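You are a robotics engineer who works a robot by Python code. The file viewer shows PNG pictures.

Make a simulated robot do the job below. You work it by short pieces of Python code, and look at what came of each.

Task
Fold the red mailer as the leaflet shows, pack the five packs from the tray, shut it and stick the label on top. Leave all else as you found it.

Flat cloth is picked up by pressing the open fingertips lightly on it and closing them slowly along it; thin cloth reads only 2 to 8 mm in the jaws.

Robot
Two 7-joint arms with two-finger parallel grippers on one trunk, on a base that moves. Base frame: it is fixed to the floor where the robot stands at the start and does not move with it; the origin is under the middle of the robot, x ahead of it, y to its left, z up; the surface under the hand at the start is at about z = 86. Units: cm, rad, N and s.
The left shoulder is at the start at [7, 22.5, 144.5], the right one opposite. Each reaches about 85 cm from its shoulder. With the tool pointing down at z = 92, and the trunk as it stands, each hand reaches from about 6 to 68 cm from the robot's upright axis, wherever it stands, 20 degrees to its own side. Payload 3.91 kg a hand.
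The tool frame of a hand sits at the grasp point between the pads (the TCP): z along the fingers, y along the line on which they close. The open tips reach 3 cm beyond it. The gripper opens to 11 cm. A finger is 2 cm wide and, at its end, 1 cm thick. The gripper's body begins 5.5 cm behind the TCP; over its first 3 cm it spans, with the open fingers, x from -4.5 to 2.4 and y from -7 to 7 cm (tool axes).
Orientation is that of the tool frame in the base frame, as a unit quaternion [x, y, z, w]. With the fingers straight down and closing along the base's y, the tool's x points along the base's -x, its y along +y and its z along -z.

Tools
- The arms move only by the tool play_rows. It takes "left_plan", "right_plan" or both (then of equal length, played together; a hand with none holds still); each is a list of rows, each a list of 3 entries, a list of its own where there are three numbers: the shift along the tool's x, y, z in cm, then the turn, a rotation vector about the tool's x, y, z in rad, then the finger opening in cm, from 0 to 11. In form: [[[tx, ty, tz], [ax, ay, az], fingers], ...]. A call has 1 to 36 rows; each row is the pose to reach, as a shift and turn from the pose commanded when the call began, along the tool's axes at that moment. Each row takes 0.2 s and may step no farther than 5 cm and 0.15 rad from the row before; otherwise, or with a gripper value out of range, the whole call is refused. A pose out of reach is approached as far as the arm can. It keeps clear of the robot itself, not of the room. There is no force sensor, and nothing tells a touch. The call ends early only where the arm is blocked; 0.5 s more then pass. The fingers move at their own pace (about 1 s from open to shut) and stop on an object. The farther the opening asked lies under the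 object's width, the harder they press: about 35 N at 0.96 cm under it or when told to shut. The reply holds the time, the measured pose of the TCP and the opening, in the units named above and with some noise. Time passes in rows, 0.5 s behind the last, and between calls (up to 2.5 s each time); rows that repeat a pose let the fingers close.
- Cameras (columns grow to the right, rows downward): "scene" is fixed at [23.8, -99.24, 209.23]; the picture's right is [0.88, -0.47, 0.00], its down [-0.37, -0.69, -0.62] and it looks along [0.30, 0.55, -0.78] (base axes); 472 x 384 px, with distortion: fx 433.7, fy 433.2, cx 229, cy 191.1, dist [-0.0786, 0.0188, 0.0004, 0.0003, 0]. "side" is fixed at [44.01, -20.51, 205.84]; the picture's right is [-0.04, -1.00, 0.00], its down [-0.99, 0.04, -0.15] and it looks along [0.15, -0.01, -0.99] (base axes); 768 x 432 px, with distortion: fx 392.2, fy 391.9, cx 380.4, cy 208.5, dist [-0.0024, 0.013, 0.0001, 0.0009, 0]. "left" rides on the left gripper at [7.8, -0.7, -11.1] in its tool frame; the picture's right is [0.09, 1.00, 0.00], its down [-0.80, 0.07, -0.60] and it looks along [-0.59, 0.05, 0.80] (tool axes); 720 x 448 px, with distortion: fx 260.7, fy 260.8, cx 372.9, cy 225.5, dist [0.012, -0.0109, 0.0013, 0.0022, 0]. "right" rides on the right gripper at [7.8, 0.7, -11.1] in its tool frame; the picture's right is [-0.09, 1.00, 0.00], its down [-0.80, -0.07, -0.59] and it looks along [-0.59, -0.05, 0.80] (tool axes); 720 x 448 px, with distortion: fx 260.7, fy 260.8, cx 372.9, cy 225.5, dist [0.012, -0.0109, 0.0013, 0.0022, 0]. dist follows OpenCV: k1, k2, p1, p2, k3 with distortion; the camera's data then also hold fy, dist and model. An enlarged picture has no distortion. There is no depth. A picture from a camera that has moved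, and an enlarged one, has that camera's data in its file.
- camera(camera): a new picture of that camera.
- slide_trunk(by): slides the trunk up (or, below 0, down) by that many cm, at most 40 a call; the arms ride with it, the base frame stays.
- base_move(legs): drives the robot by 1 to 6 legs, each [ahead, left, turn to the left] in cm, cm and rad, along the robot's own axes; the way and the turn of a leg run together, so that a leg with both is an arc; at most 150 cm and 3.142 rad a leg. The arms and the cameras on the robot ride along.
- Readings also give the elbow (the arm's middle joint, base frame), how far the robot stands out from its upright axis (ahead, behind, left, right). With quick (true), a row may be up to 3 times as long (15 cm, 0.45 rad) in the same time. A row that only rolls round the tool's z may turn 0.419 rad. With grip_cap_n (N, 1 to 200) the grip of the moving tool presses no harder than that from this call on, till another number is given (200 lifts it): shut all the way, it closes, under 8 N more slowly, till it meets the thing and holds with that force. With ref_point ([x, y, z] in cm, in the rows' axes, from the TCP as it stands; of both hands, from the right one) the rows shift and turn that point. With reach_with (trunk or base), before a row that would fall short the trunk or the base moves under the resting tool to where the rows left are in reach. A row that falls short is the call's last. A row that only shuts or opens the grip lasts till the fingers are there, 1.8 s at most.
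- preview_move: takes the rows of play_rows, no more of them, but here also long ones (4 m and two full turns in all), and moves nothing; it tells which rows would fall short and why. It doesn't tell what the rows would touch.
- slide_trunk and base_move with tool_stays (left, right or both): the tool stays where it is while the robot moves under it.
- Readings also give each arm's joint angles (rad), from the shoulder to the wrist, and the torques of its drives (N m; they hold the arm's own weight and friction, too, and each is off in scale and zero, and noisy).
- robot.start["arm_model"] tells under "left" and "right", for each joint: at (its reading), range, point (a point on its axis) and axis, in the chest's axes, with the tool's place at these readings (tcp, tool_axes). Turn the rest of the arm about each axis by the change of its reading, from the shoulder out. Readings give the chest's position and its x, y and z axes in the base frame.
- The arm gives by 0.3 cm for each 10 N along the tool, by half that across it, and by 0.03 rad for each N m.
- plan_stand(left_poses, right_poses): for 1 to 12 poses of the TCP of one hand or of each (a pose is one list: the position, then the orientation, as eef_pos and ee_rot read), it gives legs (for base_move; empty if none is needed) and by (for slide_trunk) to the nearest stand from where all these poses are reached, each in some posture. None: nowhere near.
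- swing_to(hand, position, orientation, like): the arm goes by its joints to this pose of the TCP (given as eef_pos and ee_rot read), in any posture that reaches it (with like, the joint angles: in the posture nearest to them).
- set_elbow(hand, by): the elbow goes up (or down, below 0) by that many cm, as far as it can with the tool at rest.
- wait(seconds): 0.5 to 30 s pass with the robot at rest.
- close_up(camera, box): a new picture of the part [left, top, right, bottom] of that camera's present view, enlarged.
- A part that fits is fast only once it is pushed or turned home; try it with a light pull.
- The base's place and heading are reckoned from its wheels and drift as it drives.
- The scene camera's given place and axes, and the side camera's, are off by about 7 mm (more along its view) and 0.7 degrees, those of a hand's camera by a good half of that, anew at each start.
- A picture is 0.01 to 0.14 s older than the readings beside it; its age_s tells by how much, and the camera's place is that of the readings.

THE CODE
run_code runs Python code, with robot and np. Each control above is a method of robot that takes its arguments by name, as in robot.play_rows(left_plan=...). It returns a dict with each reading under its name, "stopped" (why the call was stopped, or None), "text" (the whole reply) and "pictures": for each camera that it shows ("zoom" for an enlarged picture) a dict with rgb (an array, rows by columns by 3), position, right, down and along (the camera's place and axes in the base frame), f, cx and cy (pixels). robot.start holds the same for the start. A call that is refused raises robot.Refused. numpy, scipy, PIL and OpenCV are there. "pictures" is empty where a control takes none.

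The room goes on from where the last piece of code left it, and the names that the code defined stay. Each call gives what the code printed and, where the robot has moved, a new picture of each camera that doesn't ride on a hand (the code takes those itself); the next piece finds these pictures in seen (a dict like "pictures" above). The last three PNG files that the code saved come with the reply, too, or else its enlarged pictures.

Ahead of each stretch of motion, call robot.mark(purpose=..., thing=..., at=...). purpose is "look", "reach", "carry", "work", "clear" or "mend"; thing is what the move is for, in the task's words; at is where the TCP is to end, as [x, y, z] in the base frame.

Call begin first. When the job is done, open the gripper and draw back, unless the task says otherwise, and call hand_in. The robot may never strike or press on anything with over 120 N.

Request:
begin()

```text
The code runs in /workdir/runs/start0.
t: 0.0
left_eef_pos: [45.89, 41.8, 104.33]
left_ee_rot: [0.0, 1.0, -0.001, -0.001]
left_gripper_width: 10.99
left_joint angles: [0.161, 0.173, 0.311, 1.634, 0.408, -1.861, -0.73]
left_joint torques: [9.99, 5.21, 0.65, 8.3, -0.01, 0.06, -0.03]
left_elbow: [13.56, 28.17, 115.57]
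right_eef_pos: [37.54, -1.65, 97.05]
right_ee_rot: [0.0, 1.0, -0.001, -0.001]
right_gripper_width: 11.0
right_joint angles: [-0.037, 0.03, -0.607, 1.723, 0.021, -1.674, 0.586]
right_joint torques: [9.81, -4.19, -0.11, 7.14, -0.11, -0.11, -0.12]
right_elbow: [7.6, -22.45, 114.5]
trunk travel left (down, up): [-94.0, 0.0]
robot x, y, heading: [0.11, -0.08, 0.001]
stands out: [51.2, 26.5, 48.8, 29.0]
chest position: [0.38, 0.18, 144.51]
chest axes: [[1.0, 0.0, -0.0029], [0.0, 1.0, -0.0012], [0.0029, 0.0012, 1.0]]
at 0 s; pictures: scene, side
```

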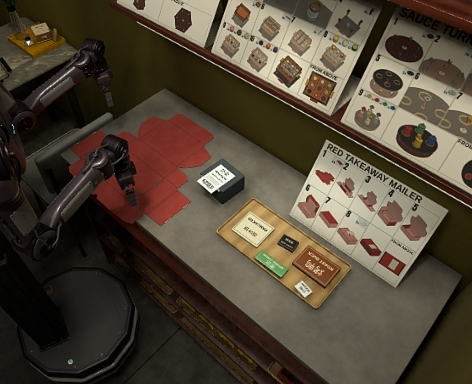

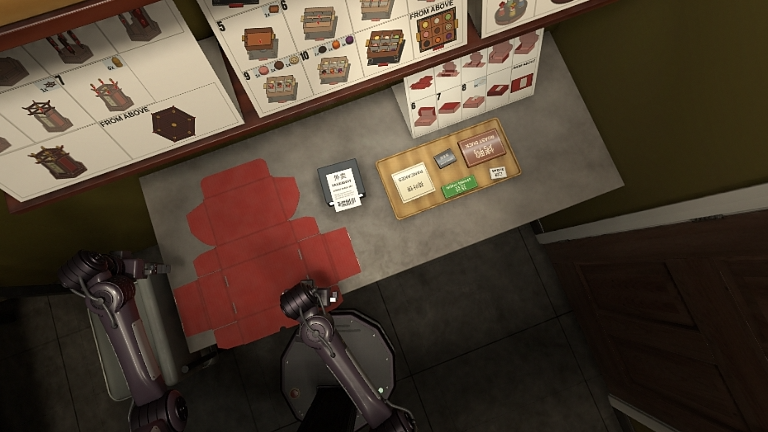

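```python
from PIL import Image
import os
def save(p,name):
    Image.fromarray(np.asarray(p['rgb']).astype('uint8')).save(name)
r=robot.close_up(camera='scene',box=[285,135,455,290]); save(r['pictures']['zoom'],'leaf.png'); print(r['text'])
r=robot.close_up(camera='side',box=[155,145,385,360]); save(r['pictures']['zoom'],'blank.png'); print(r['text'])
r=robot.close_up(camera='side',box=[300,100,540,235]); save(r['pictures']['zoom'],'tray.png'); print(r['text'])
print(robot.start.keys()); print(robot.start['arm_model'])
```

```text
2.41 times; it has an f, cx and cy of its own
2.02 times; it has an f, cx and cy of its own
3.20 times; it has an f, cx and cy of its own
dict_keys(['stopped', 'text', 't', 'left_eef_pos', 'left_ee_rot', 'left_gripper_width', 'left_joint angles', 'left_joint torques', 'left_elbow', 'right_eef_pos', 'right_ee_rot', 'right_gripper_width', 'right_joint angles', 'right_joint torques', 'right_elbow', 'trunk travel left (down, up)', 'robot x, y, heading', 'stands out', 'chest position', 'chest axes', 'pictures', 'arm_model'])
{'left': {'at': [0.15987, 0.17314, 0.31032, 1.63363, 0.40911, -1.86087, -0.72955], 'range': [[-1.15192, 2.96706], [-0.40143, 2.56563], [-2.56563, 2.56563], [0.03491, 2.51327], [-1.46608, 1.46608], [-2.00713, 2.00713], [-3.00197, 3.00197]], 'point': [[6.58, 15.32, 0.06], [6.58, 22.32, 0.07], [8.02, 23.88, -8.68], [13.24, 28.13, -28.67], [39.87, 36.75, -22.97], [45.22, 41.53, -20.79], [45.24, 41.54, -26.29]], 'axis': [[0.0, -1.0, -0.0012], [0.9868, -0.0002, 0.1621], [-0.1597, -0.1735, 0.9718], [0.3279, -0.9379, -0.1136], [-0.2178, -0.192, 0.9569], [0.6665, -0.7455, 0.0021], [-0.0048, -0.0015, 1.0]], 'slides': [False, False, False, False, False, False, False], 'tcp': [45.31, 41.56, -39.79], 'tool_axes': [[-1.0, 0.0, -0.0048], [0.0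, 1.0, 0.0015], [0.0048, 0.0015, -1.0]]}, 'right': {'at': [-0.03648, 0.02915, -0.60737, 1.72212, 0.02164, -1.67395, 0.58643], 'range': [[-1.15192, 2.96706], [-0.40143, 2.56563], [-2.56563, 2.56563], [0.03491, 2.51327], [-1.46608, 1.46608], [-2.00713, 2.00713], [-3.00197, 3.00197]], 'point': [[6.58, -15.68, 0.02], [6.58, -22.68, 0.01], [6.28, -22.93, -8.98], [7.21, -22.37, -30.05], [30.65, -6.06, -28.97], [36.86, -1.94, -28.16], [36.88, -1.93, -33.66]], 'axis': [[0.0, -1.0, -0.0012], [-0.9994, 0.0, 0.0337], [-0.0336, -0.0278, -0.999], [0.5712, -0.8208, 0.0036], [0.0904, 0.0585, -0.9942], [0.5534, -0.8329, 0.0013], [0.0047, 0.0016, -1.0]], 'slides': [False, False, False, False, False, False, False], 'tcp': [36.95, -1.91, -47.16], 'tool_axes': [[-1.0, 0.0, -0.0047], [0.0, 1.0, 0.0016], [0.0047, 0.0016, -1.0]]}}
at 0 s; pictures: leaf.png, blank.png, tray.png
```

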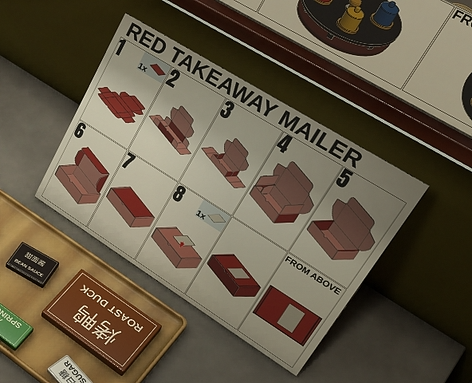

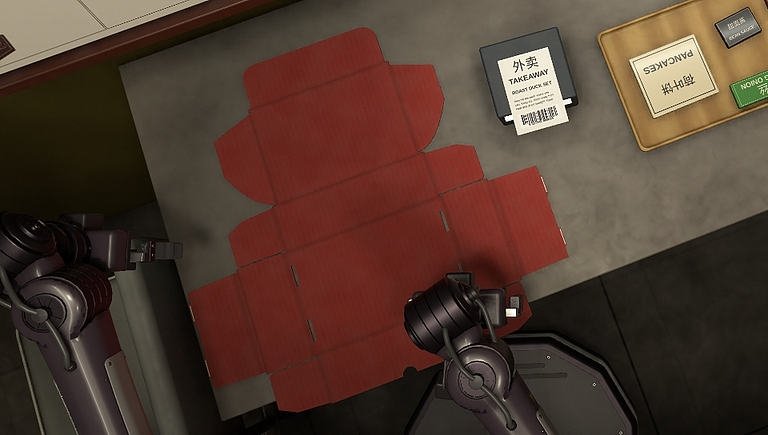

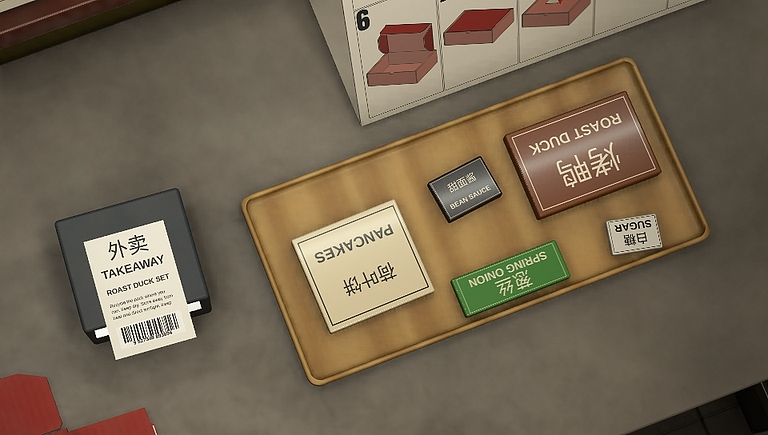

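```python
r=robot.close_up(camera='scene',box=[305,148,385,213]); save(r['pictures']['zoom'],'l1.png'); print(r['text'])
r=robot.close_up(camera='scene',box=[360,175,440,240]); save(r['pictures']['zoom'],'l2.png'); print(r['text'])
r=robot.close_up(camera='scene',box=[292,185,372,250]); save(r['pictures']['zoom'],'l3.png'); print(r['text'])
```

```text
5.79 times; it has an f, cx and cy of its own
5.68 times; it has an f, cx and cy of its own
5.81 times; it has an f, cx and cy of its own
at 0 s; pictures: l1.png, l2.png, l3.png
```

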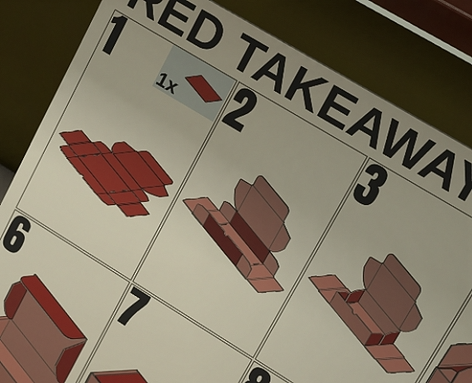

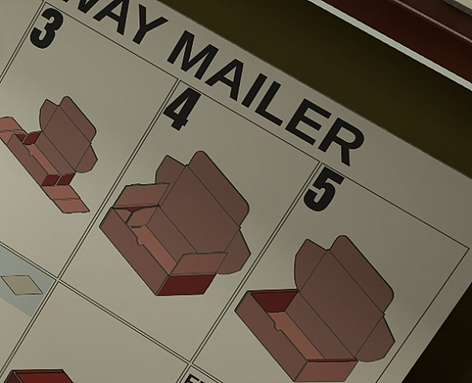

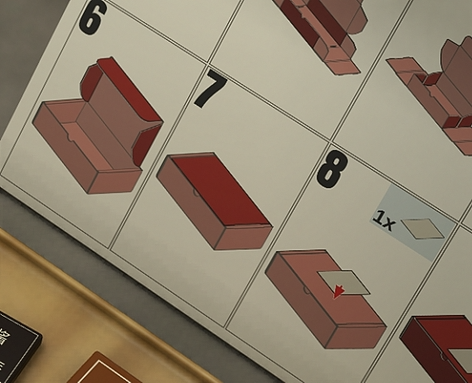

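```python
r=robot.close_up(camera='scene',box=[340,215,420,285]); save(r['pictures']['zoom'],'l4.png'); print(r['text'])
r=robot.close_up(camera='side',box=[400,30,550,140]); save(r['pictures']['zoom'],'l5.png'); print(r['text'])
r=robot.close_up(camera='scene',box=[55,95,255,245]); save(r['pictures']['zoom'],'l6.png'); print(r['text'])
```

```text
5.34 times; it has an f, cx and cy of its own
3.95 times; it has an f, cx and cy of its own
2.32 times; it has an f, cx and cy of its own
at 0 s; pictures: l4.png, l5.png, l6.png
```

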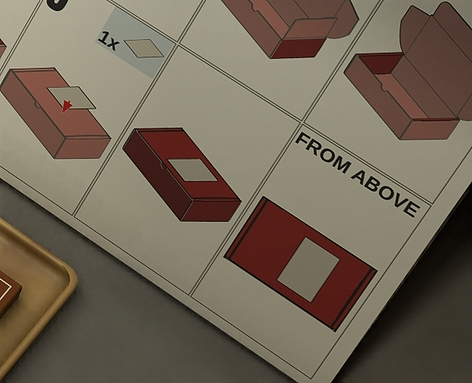

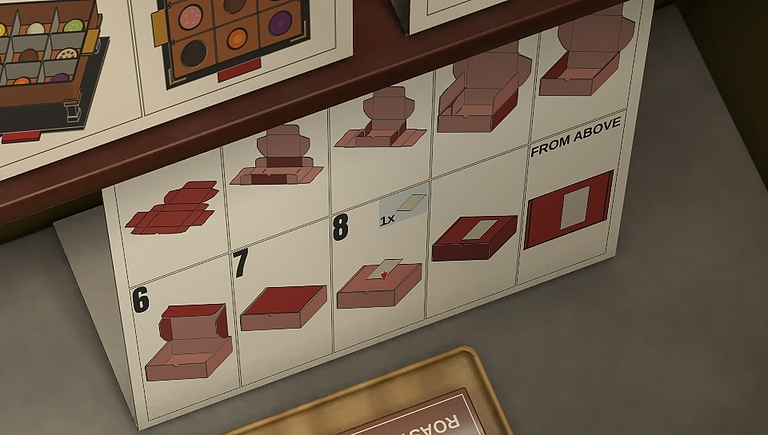

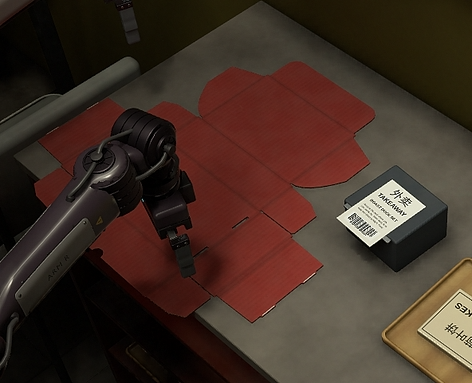

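```python
r=robot.close_up(camera='side',box=[400,45,490,100]); save(r['pictures']['zoom'],'l5.png'); print(r['text'])
r=robot.camera(camera='left'); save(r['pictures']['left'],'hl.png'); print(r['text'])
r=robot.camera(camera='right'); save(r['pictures']['right'],'hr.png'); print(r['text'])
print({k:v for k,v in r['pictures']['right'].items() if k!='rgb'})
print({k:v for k,v in robot.start['pictures']['side'].items() if k!='rgb'})
```

```text
7.90 times; it has an f, cx and cy of its own
taken
taken
{'position': array([ 29.72,  -0.97, 108.36]), 'right': array([ 0.0886,  0.996 , -0.0016]), 'down': array([ 0.8017, -0.0703,  0.5935]), 'along': array([ 0.591 , -0.0539, -0.8048]), 'f': 260.7, 'cx': 372.9, 'cy': 225.5, 'fy': 260.8, 'dist': array([ 0.012 , -0.0109,  0.0013,  0.0022,  0.    ]), 'model': 'radial', 'age_s': 0.096}
{'position': array([ 44.01, -20.51, 205.84]), 'right': array([-0.0399, -0.9992,  0.    ]), 'down': array([-0.9874,  0.0394, -0.1533]), 'along': array([ 0.1531, -0.0061, -0.9882]), 'f': 392.2, 'cx': 380.4, 'cy': 208.5, 'fy': 391.9, 'dist': array([-0.0024,  0.013 ,  0.0001,  0.0009,  0.    ]), 'model': 'radial', 'age_s': 0.118}
at 0 s; pictures: l5.png, hl.png, hr.png
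```

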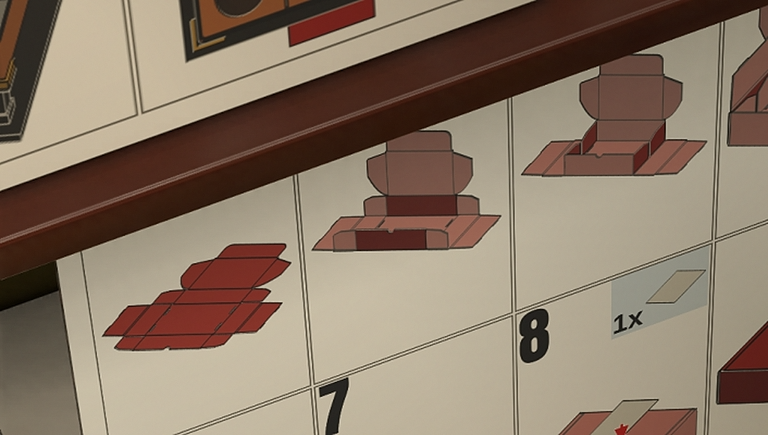

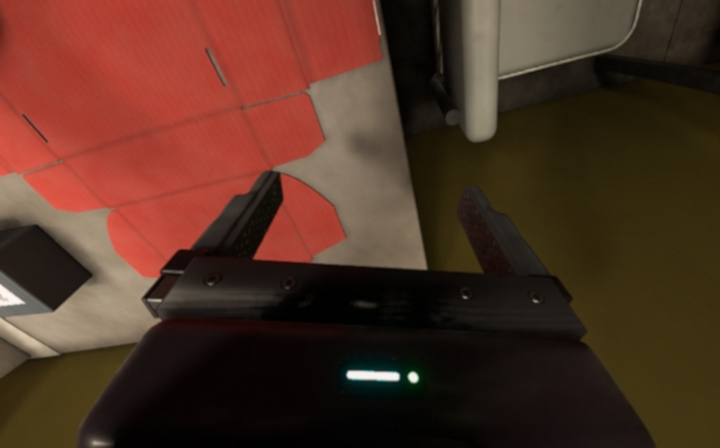

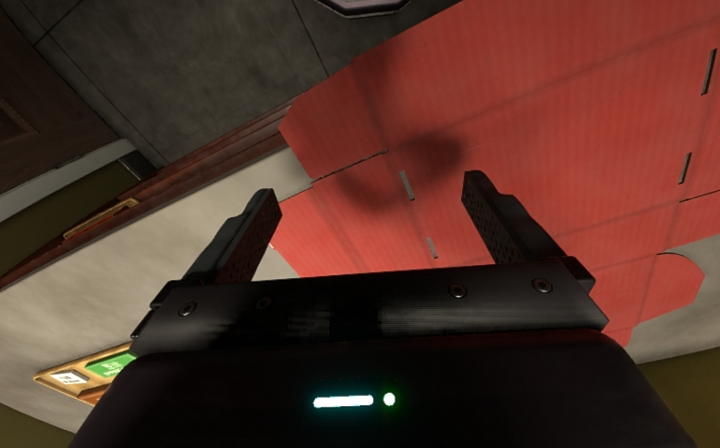

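```python
import cv2
from scipy.spatial.transform import Rotation as Rot
def camK(p):
    return np.array([[p['f'],0,p['cx']],[0,p.get('fy',p['f']),p['cy']],[0,0,1.]]), np.array(p.get('dist',np.zeros(5)) if p.get('dist',None) is not None else np.zeros(5),float)
def camR(p): return np.array([p['right'],p['down'],p['along']],float)
def ray(p,uv):
    K,d=camK(p); n=cv2.undistortPoints(np.array([[uv]],float),K,d)[0,0]
    v=camR(p).T@np.array([n[0],n[1],1.]); return np.array(p['position'],float),v/np.linalg.norm(v)
def onz(p,uv,z):
    o,v=ray(p,uv); return o+v*(z-o[2])/v[2]
def proj(p,X):
    X=np.atleast_2d(np.array(X,float)); K,d=camK(p)
    Xc=(X-np.array(p['position']))@camR(p).T
    uv,_=cv2.projectPoints(Xc.reshape(-1,1,3),np.zeros(3),np.zeros(3),K,d); return uv.reshape(-1,2)
def tri(obs):
    A=np.zeros((3,3));b=np.zeros(3)
    for p,uv in obs:
        o,v=ray(p,uv); M=np.eye(3)-np.outer(v,v); A+=M;b+=M@o
    X=np.linalg.solve(A,b)
    return X,[np.linalg.norm(np.cross(X-ray(p,uv)[0],ray(p,uv)[1])) for p,uv in obs]
def zoom(cam,box,name=None):
    p=robot.close_up(camera=cam,box=[int(b) for b in box])['pictures']['zoom']
    if name: save(p,name)
    return p
HL0=robot.camera(camera='left')['pictures']['left']; HR0=robot.camera(camera='right')['pictures']['right']
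zA=zoom('side',[165,240,290,360],'a.png'); zB=zoom('side',[175,150,310,260],'b.png'); zC=zoom('side',[270,200,380,325],'c.png')
for z in (zA,zB,zC): print({k:v for k,v in z.items() if k!='rgb'}, z['rgb'].shape)
```

```text
{'position': array([ 44.01, -20.51, 205.84]), 'right': array([-0.0399, -0.9992,  0.    ]), 'down': array([-0.9874,  0.0394, -0.1533]), 'along': array([ 0.1531, -0.0061, -0.9882]), 'f': 1421.0, 'cx': 938.5, 'cy': -114.3, 'age_s': 0.118} (435, 768, 3)
{'position': array([ 44.01, -20.51, 205.84]), 'right': array([-0.0399, -0.9992,  0.    ]), 'down': array([-0.9874,  0.0394, -0.1533]), 'along': array([ 0.1531, -0.0061, -0.9882]), 'f': 1548.6, 'cx': 928.9, 'cy': 231.3, 'age_s': 0.118} (435, 768, 3)
{'position': array([ 44.01, -20.51, 205.84]), 'right': array([-0.0399, -0.9992,  0.    ]), 'down': array([-0.9874,  0.0394, -0.1533]), 'along': array([ 0.1531, -0.0061, -0.9882]), 'f': 1363.8, 'cx': 576.8, 'cy': 29.5, 'age_s': 0.118} (435, 768, 3)
at 0 s; pictures: a.png, b.png, c.png
```

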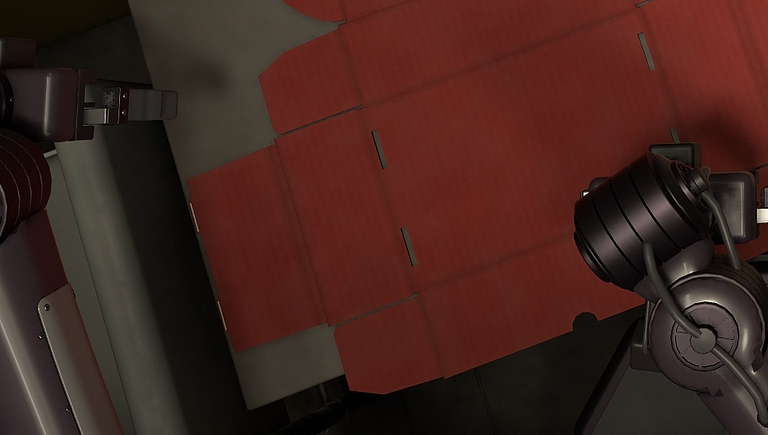

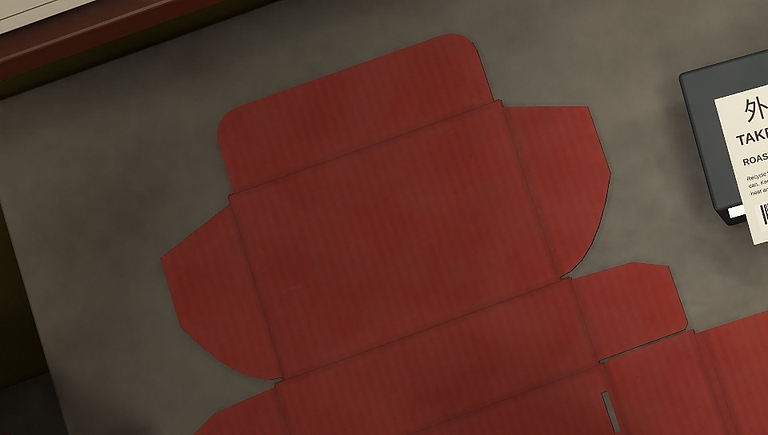

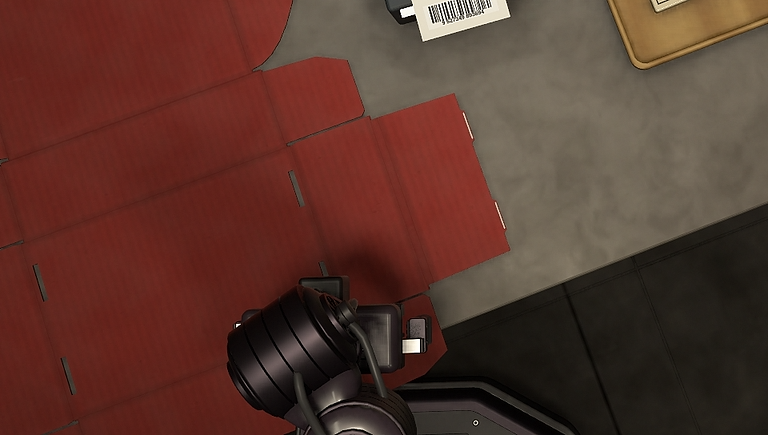

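```python
zS=zoom('scene',[60,100,230,240],'a.png')
print(tri([(zA,(378.5,150)),(HL0,(216,67)),(HR0,(685,168))]))
print(tri([(zA,(378.5,150)),(HL0,(216,67))]))
print(tri([(zA,(378.5,150)),(HR0,(685,168))]))
print(tri([(zA,(408.5,247)),(HR0,(709.5,72))]))
print(tri([(zA,(647,51.5)),(HR0,(432,248)),(HL0,(34.5,128))]))
print(tri([(HR0,(432,248)),(HL0,(34.5,128))]))
for nm,p,uv in [('LF',zA,(378.5,150)),('LN',zA,(408.5,247)),('RF',zA,(647,51.5)),('hl LF',HL0,(216,67)),('hl RF',HL0,(34.5,128)),('hr LF',HR0,(685,168)),('hr LN',HR0,(709.5,72)),('hr RF',HR0,(432,248)),('hr RN',HR0,(407.5,185))]:
    print(nm,onz(p,uv,86.3).round(2))
```

```text
(array([42.07542042, 26.13419513, 86.13114665]), [np.float64(0.22691533407497114), np.float64(0.07299112306593163), np.float64(0.1703342121054959)])
(array([42.14671589, 26.06068491, 85.9157985 ]), [np.float64(0.11600480943928927), np.float64(0.11600480943928206)])
(array([42.10514285, 26.10654056, 86.17182161]), [np.float64(0.1967737837894475), np.float64(0.19677378378945173)])
(array([34.15002267, 23.39407964, 86.3227165 ]), [np.float64(0.20739548344284206), np.float64(0.20739548344285177)])
(array([49.55512662,  3.82764042, 86.09272387]), [np.float64(0.1319905430203845), np.float64(0.1898621620609094), np.float64(0.13710956581038145)])
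(array([49.57292554,  3.91952071, 86.13485898]), [np.float64(0.1451593549360777), np.float64(0.14515935493610063)])
LF [42.27 25.93 86.3 ]
LN [34.34 23.32 86.3 ]
RF [49.48  3.67 86.3 ]
hl LF [41.98 26.24 86.3 ]
hl RF [49.37  4.28 86.3 ]
hr LF [41.9  26.11 86.3 ]
hr LN [33.97 23.54 86.3 ]
hr RF [49.61  3.87 86.3 ]
hr RN [41.48  1.22 86.3 ]
at 0 s; pictures: a.png
```

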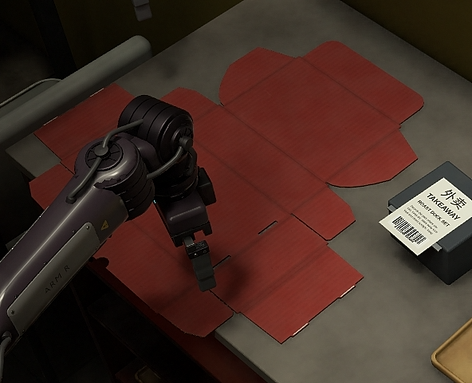

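```python
class Fr:
    def __init__(s,x,y,th,z=86.0): s.o=np.array([x,y,z]); s.th=th; s.R=Rot.from_euler('z',th).as_matrix()
    def w(s,p): return s.o+np.asarray(p,float)@s.R.T
    def l(s,P): return (np.asarray(P,float)-s.o)@s.R
B=Fr(41.83,13.65,np.radians(18.4))
def rect(p,F,ur,vr,h,sc=12,grid=5,name=None,gain=1.0):
    # picture: up=+u, left=+v
    us=np.arange(ur[1],ur[0],-1/sc); vs=np.arange(vr[1],vr[0],-1/sc)
    V,U=np.meshgrid(vs,us); P=F.w(np.stack([U.ravel(),V.ravel(),np.full(U.size,h)],1))
    uv=proj(p,P).astype('float32'); dep=(P-p['position'])@p['along']; uv[dep<1]=-10
    im=cv2.remap(np.asarray(p['rgb']).astype('uint8'),uv[:,0].reshape(U.shape),uv[:,1].reshape(U.shape),cv2.INTER_CUBIC)
    im=np.clip(im.astype(float)*gain,0,255).astype('uint8')
    if grid:
        ov=im.copy()
        for u in np.arange(np.ceil(ur[0]/grid)*grid,ur[1],grid):
            y=int(round((ur[1]-u)*sc)); cv2.line(ov,(0,y),(im.shape[1],y),(0,255,255),1)
        for v in np.arange(np.ceil(vr[0]/grid)*grid,vr[1],grid):
            x=int(round((vr[1]-v)*sc)); cv2.line(ov,(x,0),(x,im.shape[0]),(0,255,255),1)
        im=cv2.addWeighted(ov,0.25,im,0.75,0)
        for u in np.arange(np.ceil(ur[0]/grid)*grid,ur[1],grid):
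            y=int(round((ur[1]-u)*sc)); cv2.putText(im,'%g'%u,(2,y-2),0,0.4,(255,255,0),1)
        for v in np.arange(np.ceil(vr[0]/grid)*grid,vr[1],grid):
            x=int(round((vr[1]-v)*sc)); cv2.putText(im,'%g'%v,(x+2,12),0,0.4,(255,255,0),1)
    if name: Image.fromarray(im).save(name)
    return im
z1=zoom('side',[140,140,385,365])
rect(z1,B,(-22,50),(-38,38),0.3,sc=14,name='a.png',gain=1.6)
S0=robot.start['pictures']['side']
rect(S0,B,(-40,65),(-125,60),0.0,sc=6,grid=10,name='b.png',gain=1.6)
for nm,p,pts in [('A',zA,[(189,179),(235,352),(274,145),(328,323),(259,76),(274,133),(361,106),(339,28),(418,294),(445,378),(333,326),(350,390),(385,394),(585,313),(247,410),(131,10)]),('B',zB,[(229,195),(502,100),(218,125),(450,34),(161,259),(181,327),(280,379),(561,276),(588,107),(611,173),(571,279),(600,362),(668,265),(688,328),(635,262)]),('C',zC,[(455,94),(510,249),(370,117),(430,289),(464,113),(473,139),(497,202),(506,228),(447,348),(445,327),(767,204)])]:
    for uv in pts: print(nm,uv,B.l(onz(p,uv,86.3)).round(2))
```

```text
A (189, 179) [ 7.56 26.84  0.3 ]
A (235, 352) [-7.   27.17  0.3 ]
A (274, 145) [ 7.74 19.49  0.3 ]
A (328, 323) [-7.49 19.46  0.3 ]
A (259, 76) [13.62 19.04  0.3 ]
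A (274, 133) [ 8.68 19.21  0.3 ]
A (361, 106) [ 8.25 11.81  0.3 ]
A (339, 28) [15.09 11.63  0.3 ]
A (418, 294) [-7.89 11.93  0.3 ]
A (445, 378) [-14.94  11.87   0.3 ]
A (333, 326) [-7.86 19.15  0.3 ]
A (350, 390) [-13.12  19.32   0.3 ]
A (385, 394) [-14.42  16.77   0.3 ]
A (585, 313) [-14.12  -0.33   0.3 ]
A (247, 410) [-11.67  27.53   0.3 ]
A (131, 10) [22.7  27.53  0.3 ]
B (229, 195) [30.7  10.67  0.3 ]
B (502, 100) [ 30.4  -11.75   0.3 ]
B (218, 125) [36.4   9.86  0.3 ]
B (450, 34) [36.99 -9.57  0.3 ]
B (161, 259) [27.71 17.08  0.3 ]
B (181, 327) [22.06 17.13  0.3 ]
B (280, 379) [15.51 11.14  0.3 ]
B (561, 276) [ 15.44 -11.64   0.3 ]
B (588, 107) [ 27.46 -17.94   0.3 ]
B (611, 173) [ 21.79 -17.92   0.3 ]
B (571, 279) [ 14.94 -12.29   0.3 ]
B (600, 362) [  8.04 -12.32   0.3 ]
B (668, 265) [ 13.32 -19.71   0.3 ]
B (688, 328) [  8.13 -19.54   0.3 ]
B (635, 262) [ 14.45 -17.38   0.3 ]
C (455, 94) [  7.04 -27.58   0.3 ]
C (510, 249) [ -7.31 -27.45   0.3 ]
C (370, 117) [  7.77 -19.91   0.3 ]
C (430, 289) [ -8.07 -19.82   0.3 ]
C (464, 113) [  5.18 -27.75   0.3 ]
C (473, 139) [  2.76 -27.71   0.3 ]
C (497, 202) [ -3.13 -27.79   0.3 ]
C (506, 228) [ -5.5  -27.75   0.3 ]
C (447, 348) [-13.26 -19.51   0.3 ]
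C (445, 327) [-11.54 -19.95   0.3 ]
C (767, 204) [-11.59 -49.7    0.3 ]
at 0 s; pictures: a.png, b.png
```

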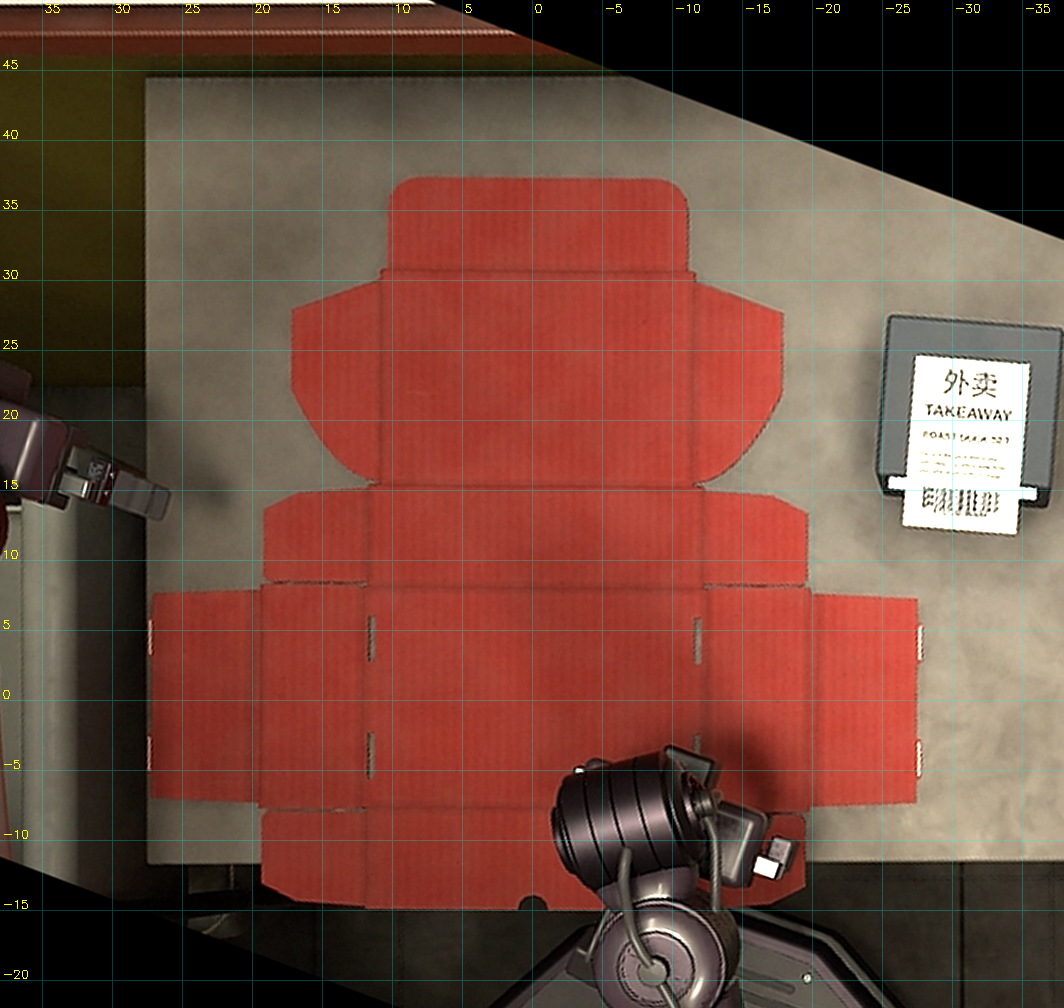

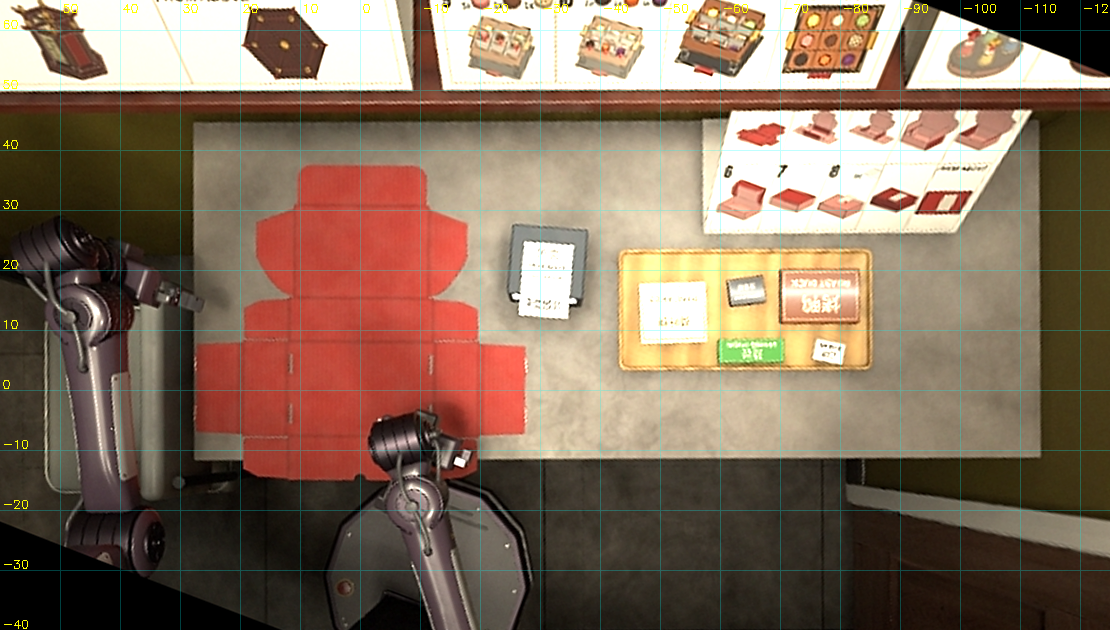

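```python
zS1=zoom('scene',[130,175,210,240],'a.png'); zS2=zoom('scene',[140,108,220,173],'b.png'); zS3=zoom('scene',[20,95,150,200],'c.png')
for z in (zS1,zS2,zS3): print({k:v for k,v in z.items() if k!='rgb'}, z['rgb'].shape)
```

```text
{'position': array([ 23.8 , -99.24, 209.23]), 'right': array([ 0.8803, -0.4745,  0.    ]), 'down': array([-0.3705, -0.6874, -0.6247]), 'along': array([ 0.2964,  0.5499, -0.7809]), 'f': 2537.6, 'cx': 582.6, 'cy': 94.5, 'age_s': 0.107} (383, 472, 3)
{'position': array([ 23.8 , -99.24, 209.23]), 'right': array([ 0.8803, -0.4745,  0.    ]), 'down': array([-0.3705, -0.6874, -0.6247]), 'along': array([ 0.2964,  0.5499, -0.7809]), 'f': 2531.0, 'cx': 523.4, 'cy': 488.5, 'age_s': 0.107} (383, 472, 3)
{'position': array([ 23.8 , -99.24, 209.23]), 'right': array([ 0.8803, -0.4745,  0.    ]), 'down': array([-0.3705, -0.6874, -0.6247]), 'along': array([ 0.2964,  0.5499, -0.7809]), 'f': 1521.1, 'cx': 749.6, 'cy': 348.0, 'age_s': 0.107} (383, 472, 3)
at 0 s; pictures: a.png, b.png, c.png
```

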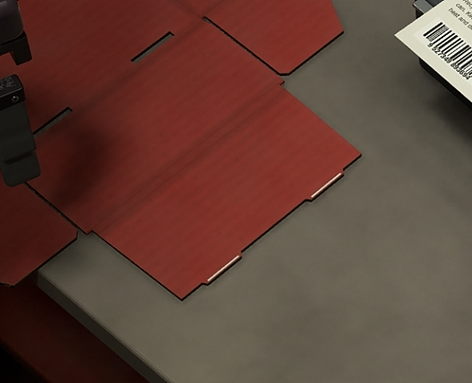

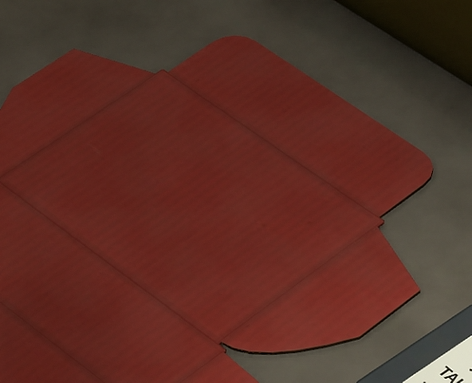

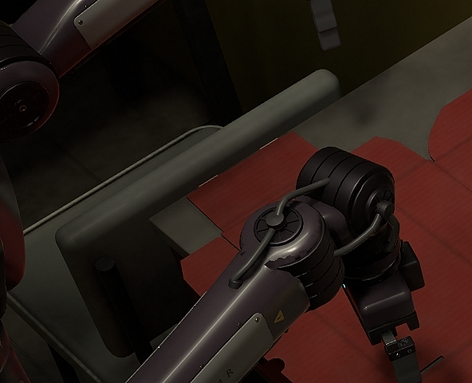

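```python
for nm,a,b in [('slot RF',(zS1,(153,47)),(zC,(296,189))),('R inner far corner',(zS1,(361,155)),(zC,(455,94))),('R inner near corner',(zS1,(183,298)),(zC,(510,249))),('R outer far corner',(zS1,(284,83)),(zC,(370,117))),('R outer near',(zS1,(88,233)),(zC,(430,289))),('lid R corner',(zS2,(384,223)),(zB,(502,100))),('lid L corner',(zS2,(162,70)),(zB,(229,195))),('dustR',(zS2,(420,292)),(zB,(588,107))),('dustR2',(zS2,(360,338)),(zB,(611,173))),('dustL',(zS2,(75,50)),(zB,(161,259))),('lidR base',(zS2,(222,344)),(zB,(561,276))),('ear',(zS1,(344,33)),(zB,(668,265))),('ear2',(zS1,(287,74)),(zB,(688,328))),('L inner near',(zS3,(188,199)),(zA,(235,352))),('L inner far',(zS3,(295,131)),(zA,(189,179)))]:
    X,e=tri([a,b]); print(nm,B.l(X).round(2),np.round(e,2))
zD=zoom('side',[60,200,260,420],'a.png'); zE=zoom('scene',[90,0,330,130],'b.png'); zF=zoom('side',[0,60,300,240],'c.png')
```

```text
slot RF [  3.8  -11.43  -0.39] [0.46 0.46]
R inner far corner [  6.75 -27.35  -0.15] [0.41 0.41]
R inner near corner [ -7.61 -27.22  -0.43] [0.36 0.36]
R outer far corner [  7.49 -19.61  -0.39] [0.43 0.43]
R outer near [ -8.38 -19.53  -0.48] [0.38 0.38]
lid R corner [ 29.89 -11.42   0.14] [0.63 0.63]
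lid L corner [30.13 11.24 -0.16] [0.83 0.83]
dustR [ 27.03 -17.62   0.03] [0.57 0.57]
dustR2 [ 21.41 -17.61  -0.04] [0.53 0.53]
dustL [27.34 17.8  -0.52] [0.72 0.72]
lidR base [ 15.07 -11.21  -0.39] [0.59 0.59]
ear [ 13.   -19.35  -0.45] [0.53 0.53]
ear2 [  7.91 -19.31  -0.15] [0.33 0.33]
L inner near [-7.43 28.85 -2.3 ] [0.57 0.57]
L inner far [ 7.23 27.91 -1.08] [0.64 0.64]
at 0 s; pictures: a.png, b.png, c.png
```

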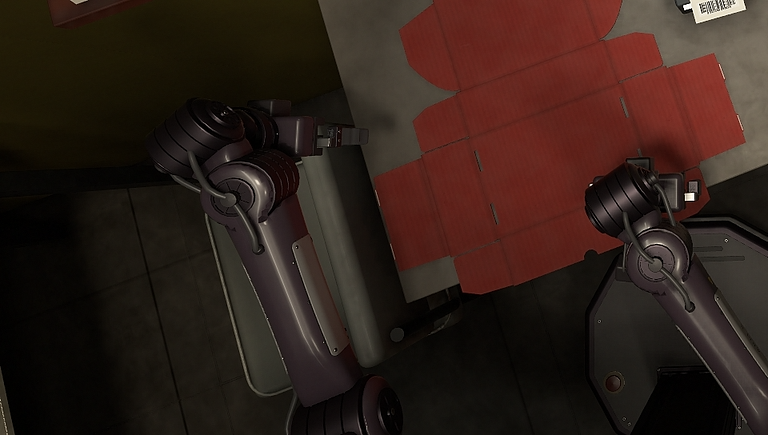

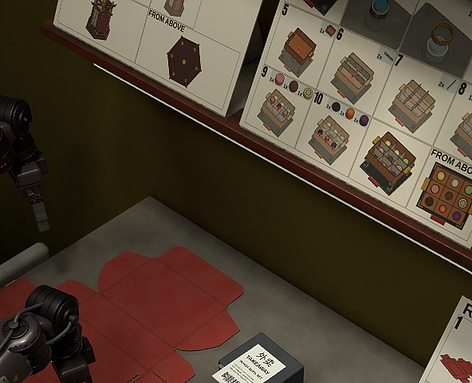

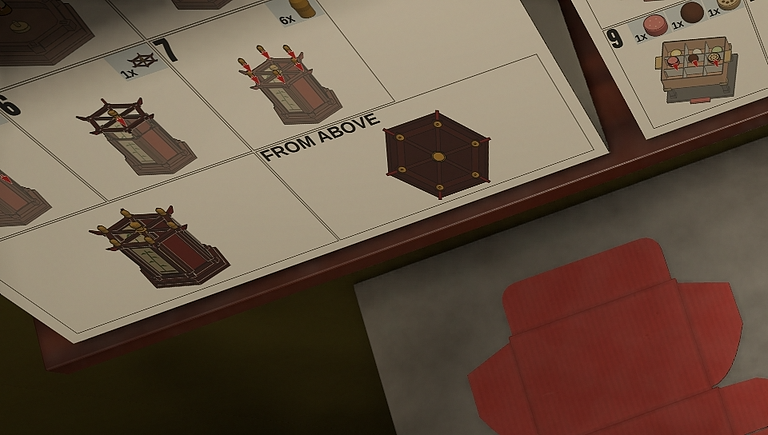

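```python
for nm,obs in [('shelf corner',[(zE,(41,22)),(zF,(46,368))]),('poster corner',[(zE,(222,119)),(zF,(609,152))]),('chair far',[(zS3,(326,77)),(HL0,(481,134))]),('chair near',[(zS3,(64,235)),(zD,(362,358))]),('table corner',[(zE,(150,196)),(zF,(354,285))])]:
    X,e=tri(obs); print(nm,X.round(1),B.l(X).round(2),np.round(e,2))
zP=zoom('scene',[185,150,260,212],'a.png'); zQ=zoom('side',[305,150,385,220],'b.png')
zT=zoom('scene',[210,190,360,315],'c.png')
```

```text
shelf corner [ 56.3  46.2 135.4] [23.97 26.3  49.44] [0.65 0.65]
poster corner [ 71.2   3.8 136. ] [ 24.74 -18.57  50.  ] [0.8 0.8]
chair far [47.  56.1 80.1] [18.32 38.69 -5.86] [0.59 0.59]
chair near [11.3 47.9 76.2] [-18.12  42.14  -9.84] [0.78 0.78]
table corner [74.5 54.5 85.4] [43.92 28.39 -0.63] [0.9 0.9]
at 0 s; pictures: a.png, b.png, c.png
```

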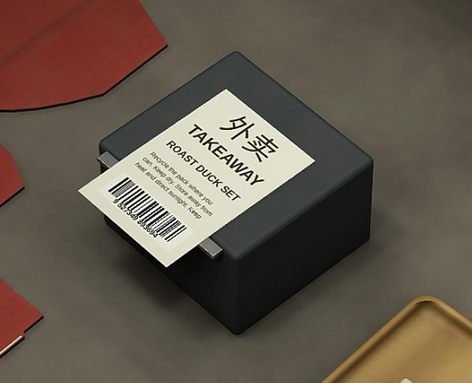

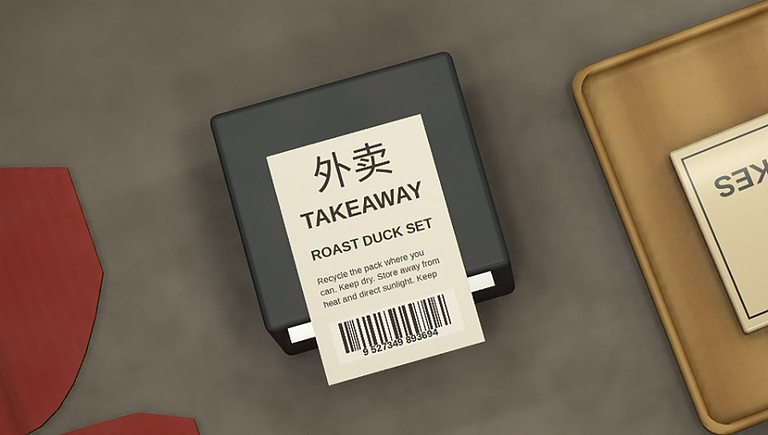

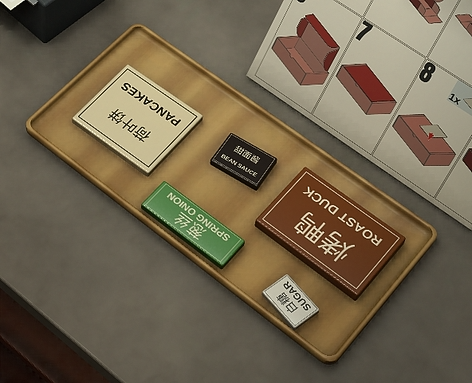

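```python
for nm,obs in [('lab NL',[(zP,(78,191)),(zQ,(328,385))]),('lab NR',[(zP,(166,267)),(zQ,(485,341))]),('lab FL',[(zP,(226,89)),(zQ,(266,156))]),('lab FR',[(zP,(315,160)),(zQ,(420,114))]),('pr FL',[(zP,(237,51)),(zQ,(212,117))]),('pr FR',[(zP,(373,158)),(zQ,(449,52))]),('pr NR bottom',[(zP,(238,335)),(zQ,(514,293))])]:
    X,e=tri(obs); print(nm,X.round(1),B.l(X).round(2),np.round(e,2))
zU=zoom('side',[370,110,530,225],'a.png')
for s in ['left','right']:
    m=robot.start['arm_model'][s]; P=np.array(m['point']+[m['tcp']]); print(np.linalg.norm(np.diff(P,axis=0),axis=1).round(2))
import inspect
print([a for a in dir(robot) if not a.startswith('_')])
```

```text
lab NL [60.6 -8.2 93.1] [ 10.89 -26.62   7.08] [0.43 0.43]
lab NR [ 62.4 -15.6  93.3] [ 10.25 -34.24   7.3 ] [0.39 0.39]
lab FL [71.5 -5.5 93.5] [ 22.11 -27.57   7.46] [0.49 0.49]
lab FR [ 73.3 -12.9  93.6] [ 21.48 -35.12   7.62] [0.41 0.41]
pr FL [73.6 -3.  93.2] [ 24.87 -25.8    7.25] [0.49 0.49]
pr FR [ 76.3 -14.4  93.7] [ 23.83 -37.45   7.67] [0.41 0.41]
pr NR bottom [ 66.  -16.8  86.1] [ 13.33 -36.57   0.13] [0.29 0.29]
[ 7.    9.   21.09 28.56  7.5   5.5  13.5 ]
[ 7.    9.   21.1  28.58  7.5   5.5  13.5 ]
['Refused', 'start']
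at 0 s; pictures: a.png
```

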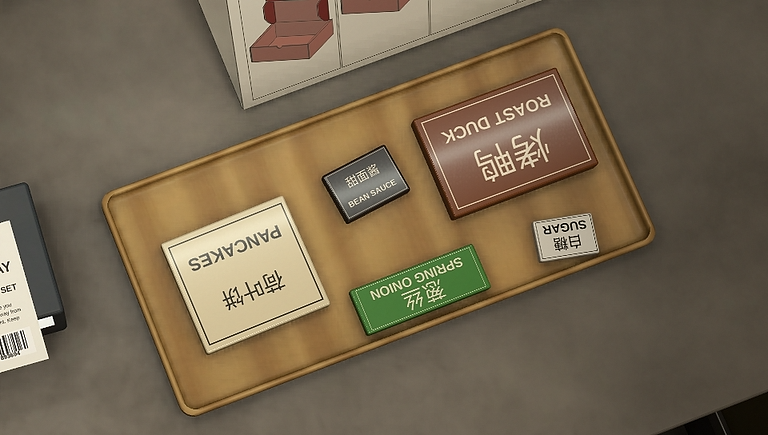

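```python
h1=zoom('right',[200,90,440,290],'a.png'); h2=zoom('left',[220,0,460,260],'b.png'); h3=zoom('right',[560,180,720,350],'c.png')
```

```text
at 0 s; pictures: a.png, b.png, c.png
```

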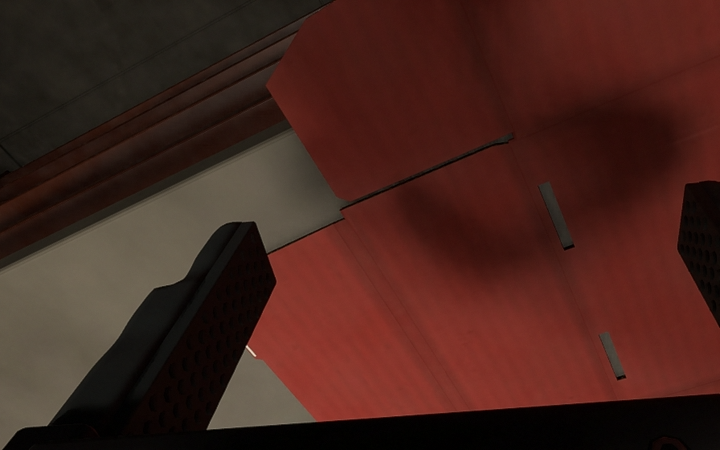

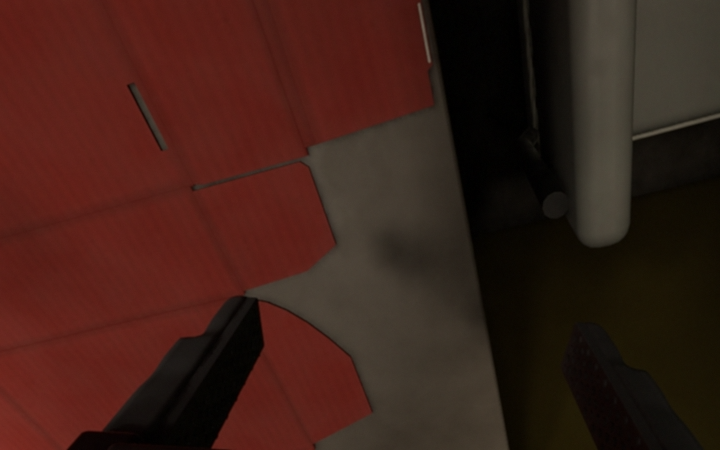

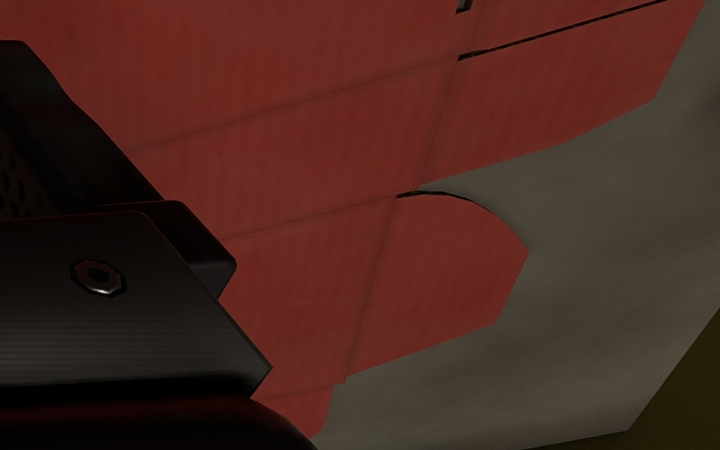

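```python
for nm,obs in [('dustL a',[(h3,(529,252)),(zB,(181,327))]),('dustL b',[(h3,(497,323)),(zB,(161,259))]),('lid corner',[(h3,(345,382)),(zB,(229,195))]),('ear',[(h3,(655,98)),(zA,(259,76))]),('cut end',[(h3,(459,57)),(zA,(361,107))]),('cut2',[(h3,(398,195)),(zA,(343,22))]),('table corner',[(h3,(628,430)),(zF,(354,285))]),
 ('L:dust a',[(h2,(353,358)),(zB,(181,327))]),('L:dust b',[(h2,(373,411)),(zB,(161,259))]),('L: ear',[(h2,(337,245)),(zA,(259,76))]),('L: cut',[(h2,(192,188)),(zA,(361,107))]),('L: inner corner',[(h2,(434,106)),(zA,(189,179))]),('L: outer corner',[(h2,(309,152)),(zA,(274,142))]),
 ('LR dust a',[(h2,(353,358)),(h3,(529,252))]),('LR dust b',[(h2,(373,411)),(h3,(497,323))]),('LR ear',[(h2,(337,245)),(h3,(655,98))]),('LR cut',[(h2,(192,188)),(h3,(459,57))]),
 ('R ear corner',[(h1,(266,86)),(zC,(447,348))]),('R outer near',[(h1,(341,209)),(zC,(428,293))])]:
    X,e=tri(obs); print(nm,B.l(X).round(2),np.round(e,2))

AM=robot.start['arm_model']
def fk(side,q,chest=None):
    m=AM[side]; R=np.eye(3); t=np.zeros(3); pts=[]; axs=[]
    for i in range(7):
        p=np.array(m['point'][i]); a=np.array(m['axis'][i]); a=a/np.linalg.norm(a)
        pts.append(R@p+t); axs.append(R@a)
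        Ri=Rot.from_rotvec(a*(q[i]-m['at'][i])).as_matrix()
        t=t+R@(p-Ri@p); R=R@Ri
    T=R@np.array(m['tcp'])+t; A=R@np.array(m['tool_axes']).T
    pts=np.array(pts); axs=np.array(axs)
    if chest is not None:
        c,C=chest; T=c+C@T; A=C@A; pts=c+pts@C.T; axs=axs@C.T
    return T,A,pts,axs
s=robot.start
ch=(np.array(s['chest position']),np.array(s['chest axes']).T)
for sd in ['left','right']:
    T,A,pts,axs=fk(sd,s[sd+'_joint angles'],ch); print(T.round(2),s[sd+'_eef_pos'],pts.round(1))
```

```text
dustL a [21.95 17.41  0.27] [0.28 0.28]
dustL b [27.6  17.37  0.3 ] [0.3 0.3]
lid corner [30.64 11.04  0.24] [0.35 0.35]
ear [13.44 19.37  0.22] [0.34 0.34]
cut end [ 8.08 12.03  0.24] [0.19 0.19]
cut2 [15.42 11.35  0.19] [0.15 0.15]
table corner [44.43 28.14 -0.24] [0.37 0.37]
L:dust a [22.45 17.69 -0.94] [0.07 0.07]
L:dust b [28.14 17.66 -1.05] [0.02 0.02]
L: ear [13.74 19.52 -0.85] [0.09 0.09]
L: cut [ 8.18 12.08 -0.36] [0.08 0.08]
L: inner corner [ 7.57 27.54 -1.07] [0.18 0.18]
L: outer corner [ 8.   19.81 -0.58] [0.09 0.09]
LR dust a [22.06 17.95  0.07] [0.12 0.12]
LR dust b [27.53 17.88  0.13] [0.23 0.23]
LR ear [13.36 19.77  0.19] [0.01 0.01]
LR cut [ 8.08 12.32  0.15] [0.04 0.04]
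R ear corner [-13.39 -19.59   0.64] [0.15 0.15]
R outer near [ -8.32 -19.61   0.93] [0.01 0.01]
[ 45.62  41.7  104.59] [45.89, 41.8, 104.33] [[  7.   15.5 144.5]
 [  7.   22.5 144.5]
 [  8.4  24.  135.8]
 [ 13.6  28.3 115.8]
 [ 40.2  36.9 121.4]
 [ 45.6  41.7 123.6]
 [ 45.6  41.7 118.1]]
[37.19 -1.83 97.24] [37.54, -1.65, 97.05] [[  7.  -15.5 144.5]
 [  7.  -22.5 144.5]
 [  6.6 -22.8 135.5]
 [  7.5 -22.3 114.5]
 [ 30.9  -5.9 115.5]
 [ 37.1  -1.8 116.2]
 [ 37.2  -1.8 110.7]]
at 0 s; pictures: none, as the robot has not moved
```

```python
g1=zoom('scene',[85,128,165,212],'a.png'); g2=zoom('scene',[60,35,140,115],'b.png'); g3=zoom('side',[50,235,180,325],'c.png')
```

```text
at 0 s; pictures: a.png, b.png, c.png
```

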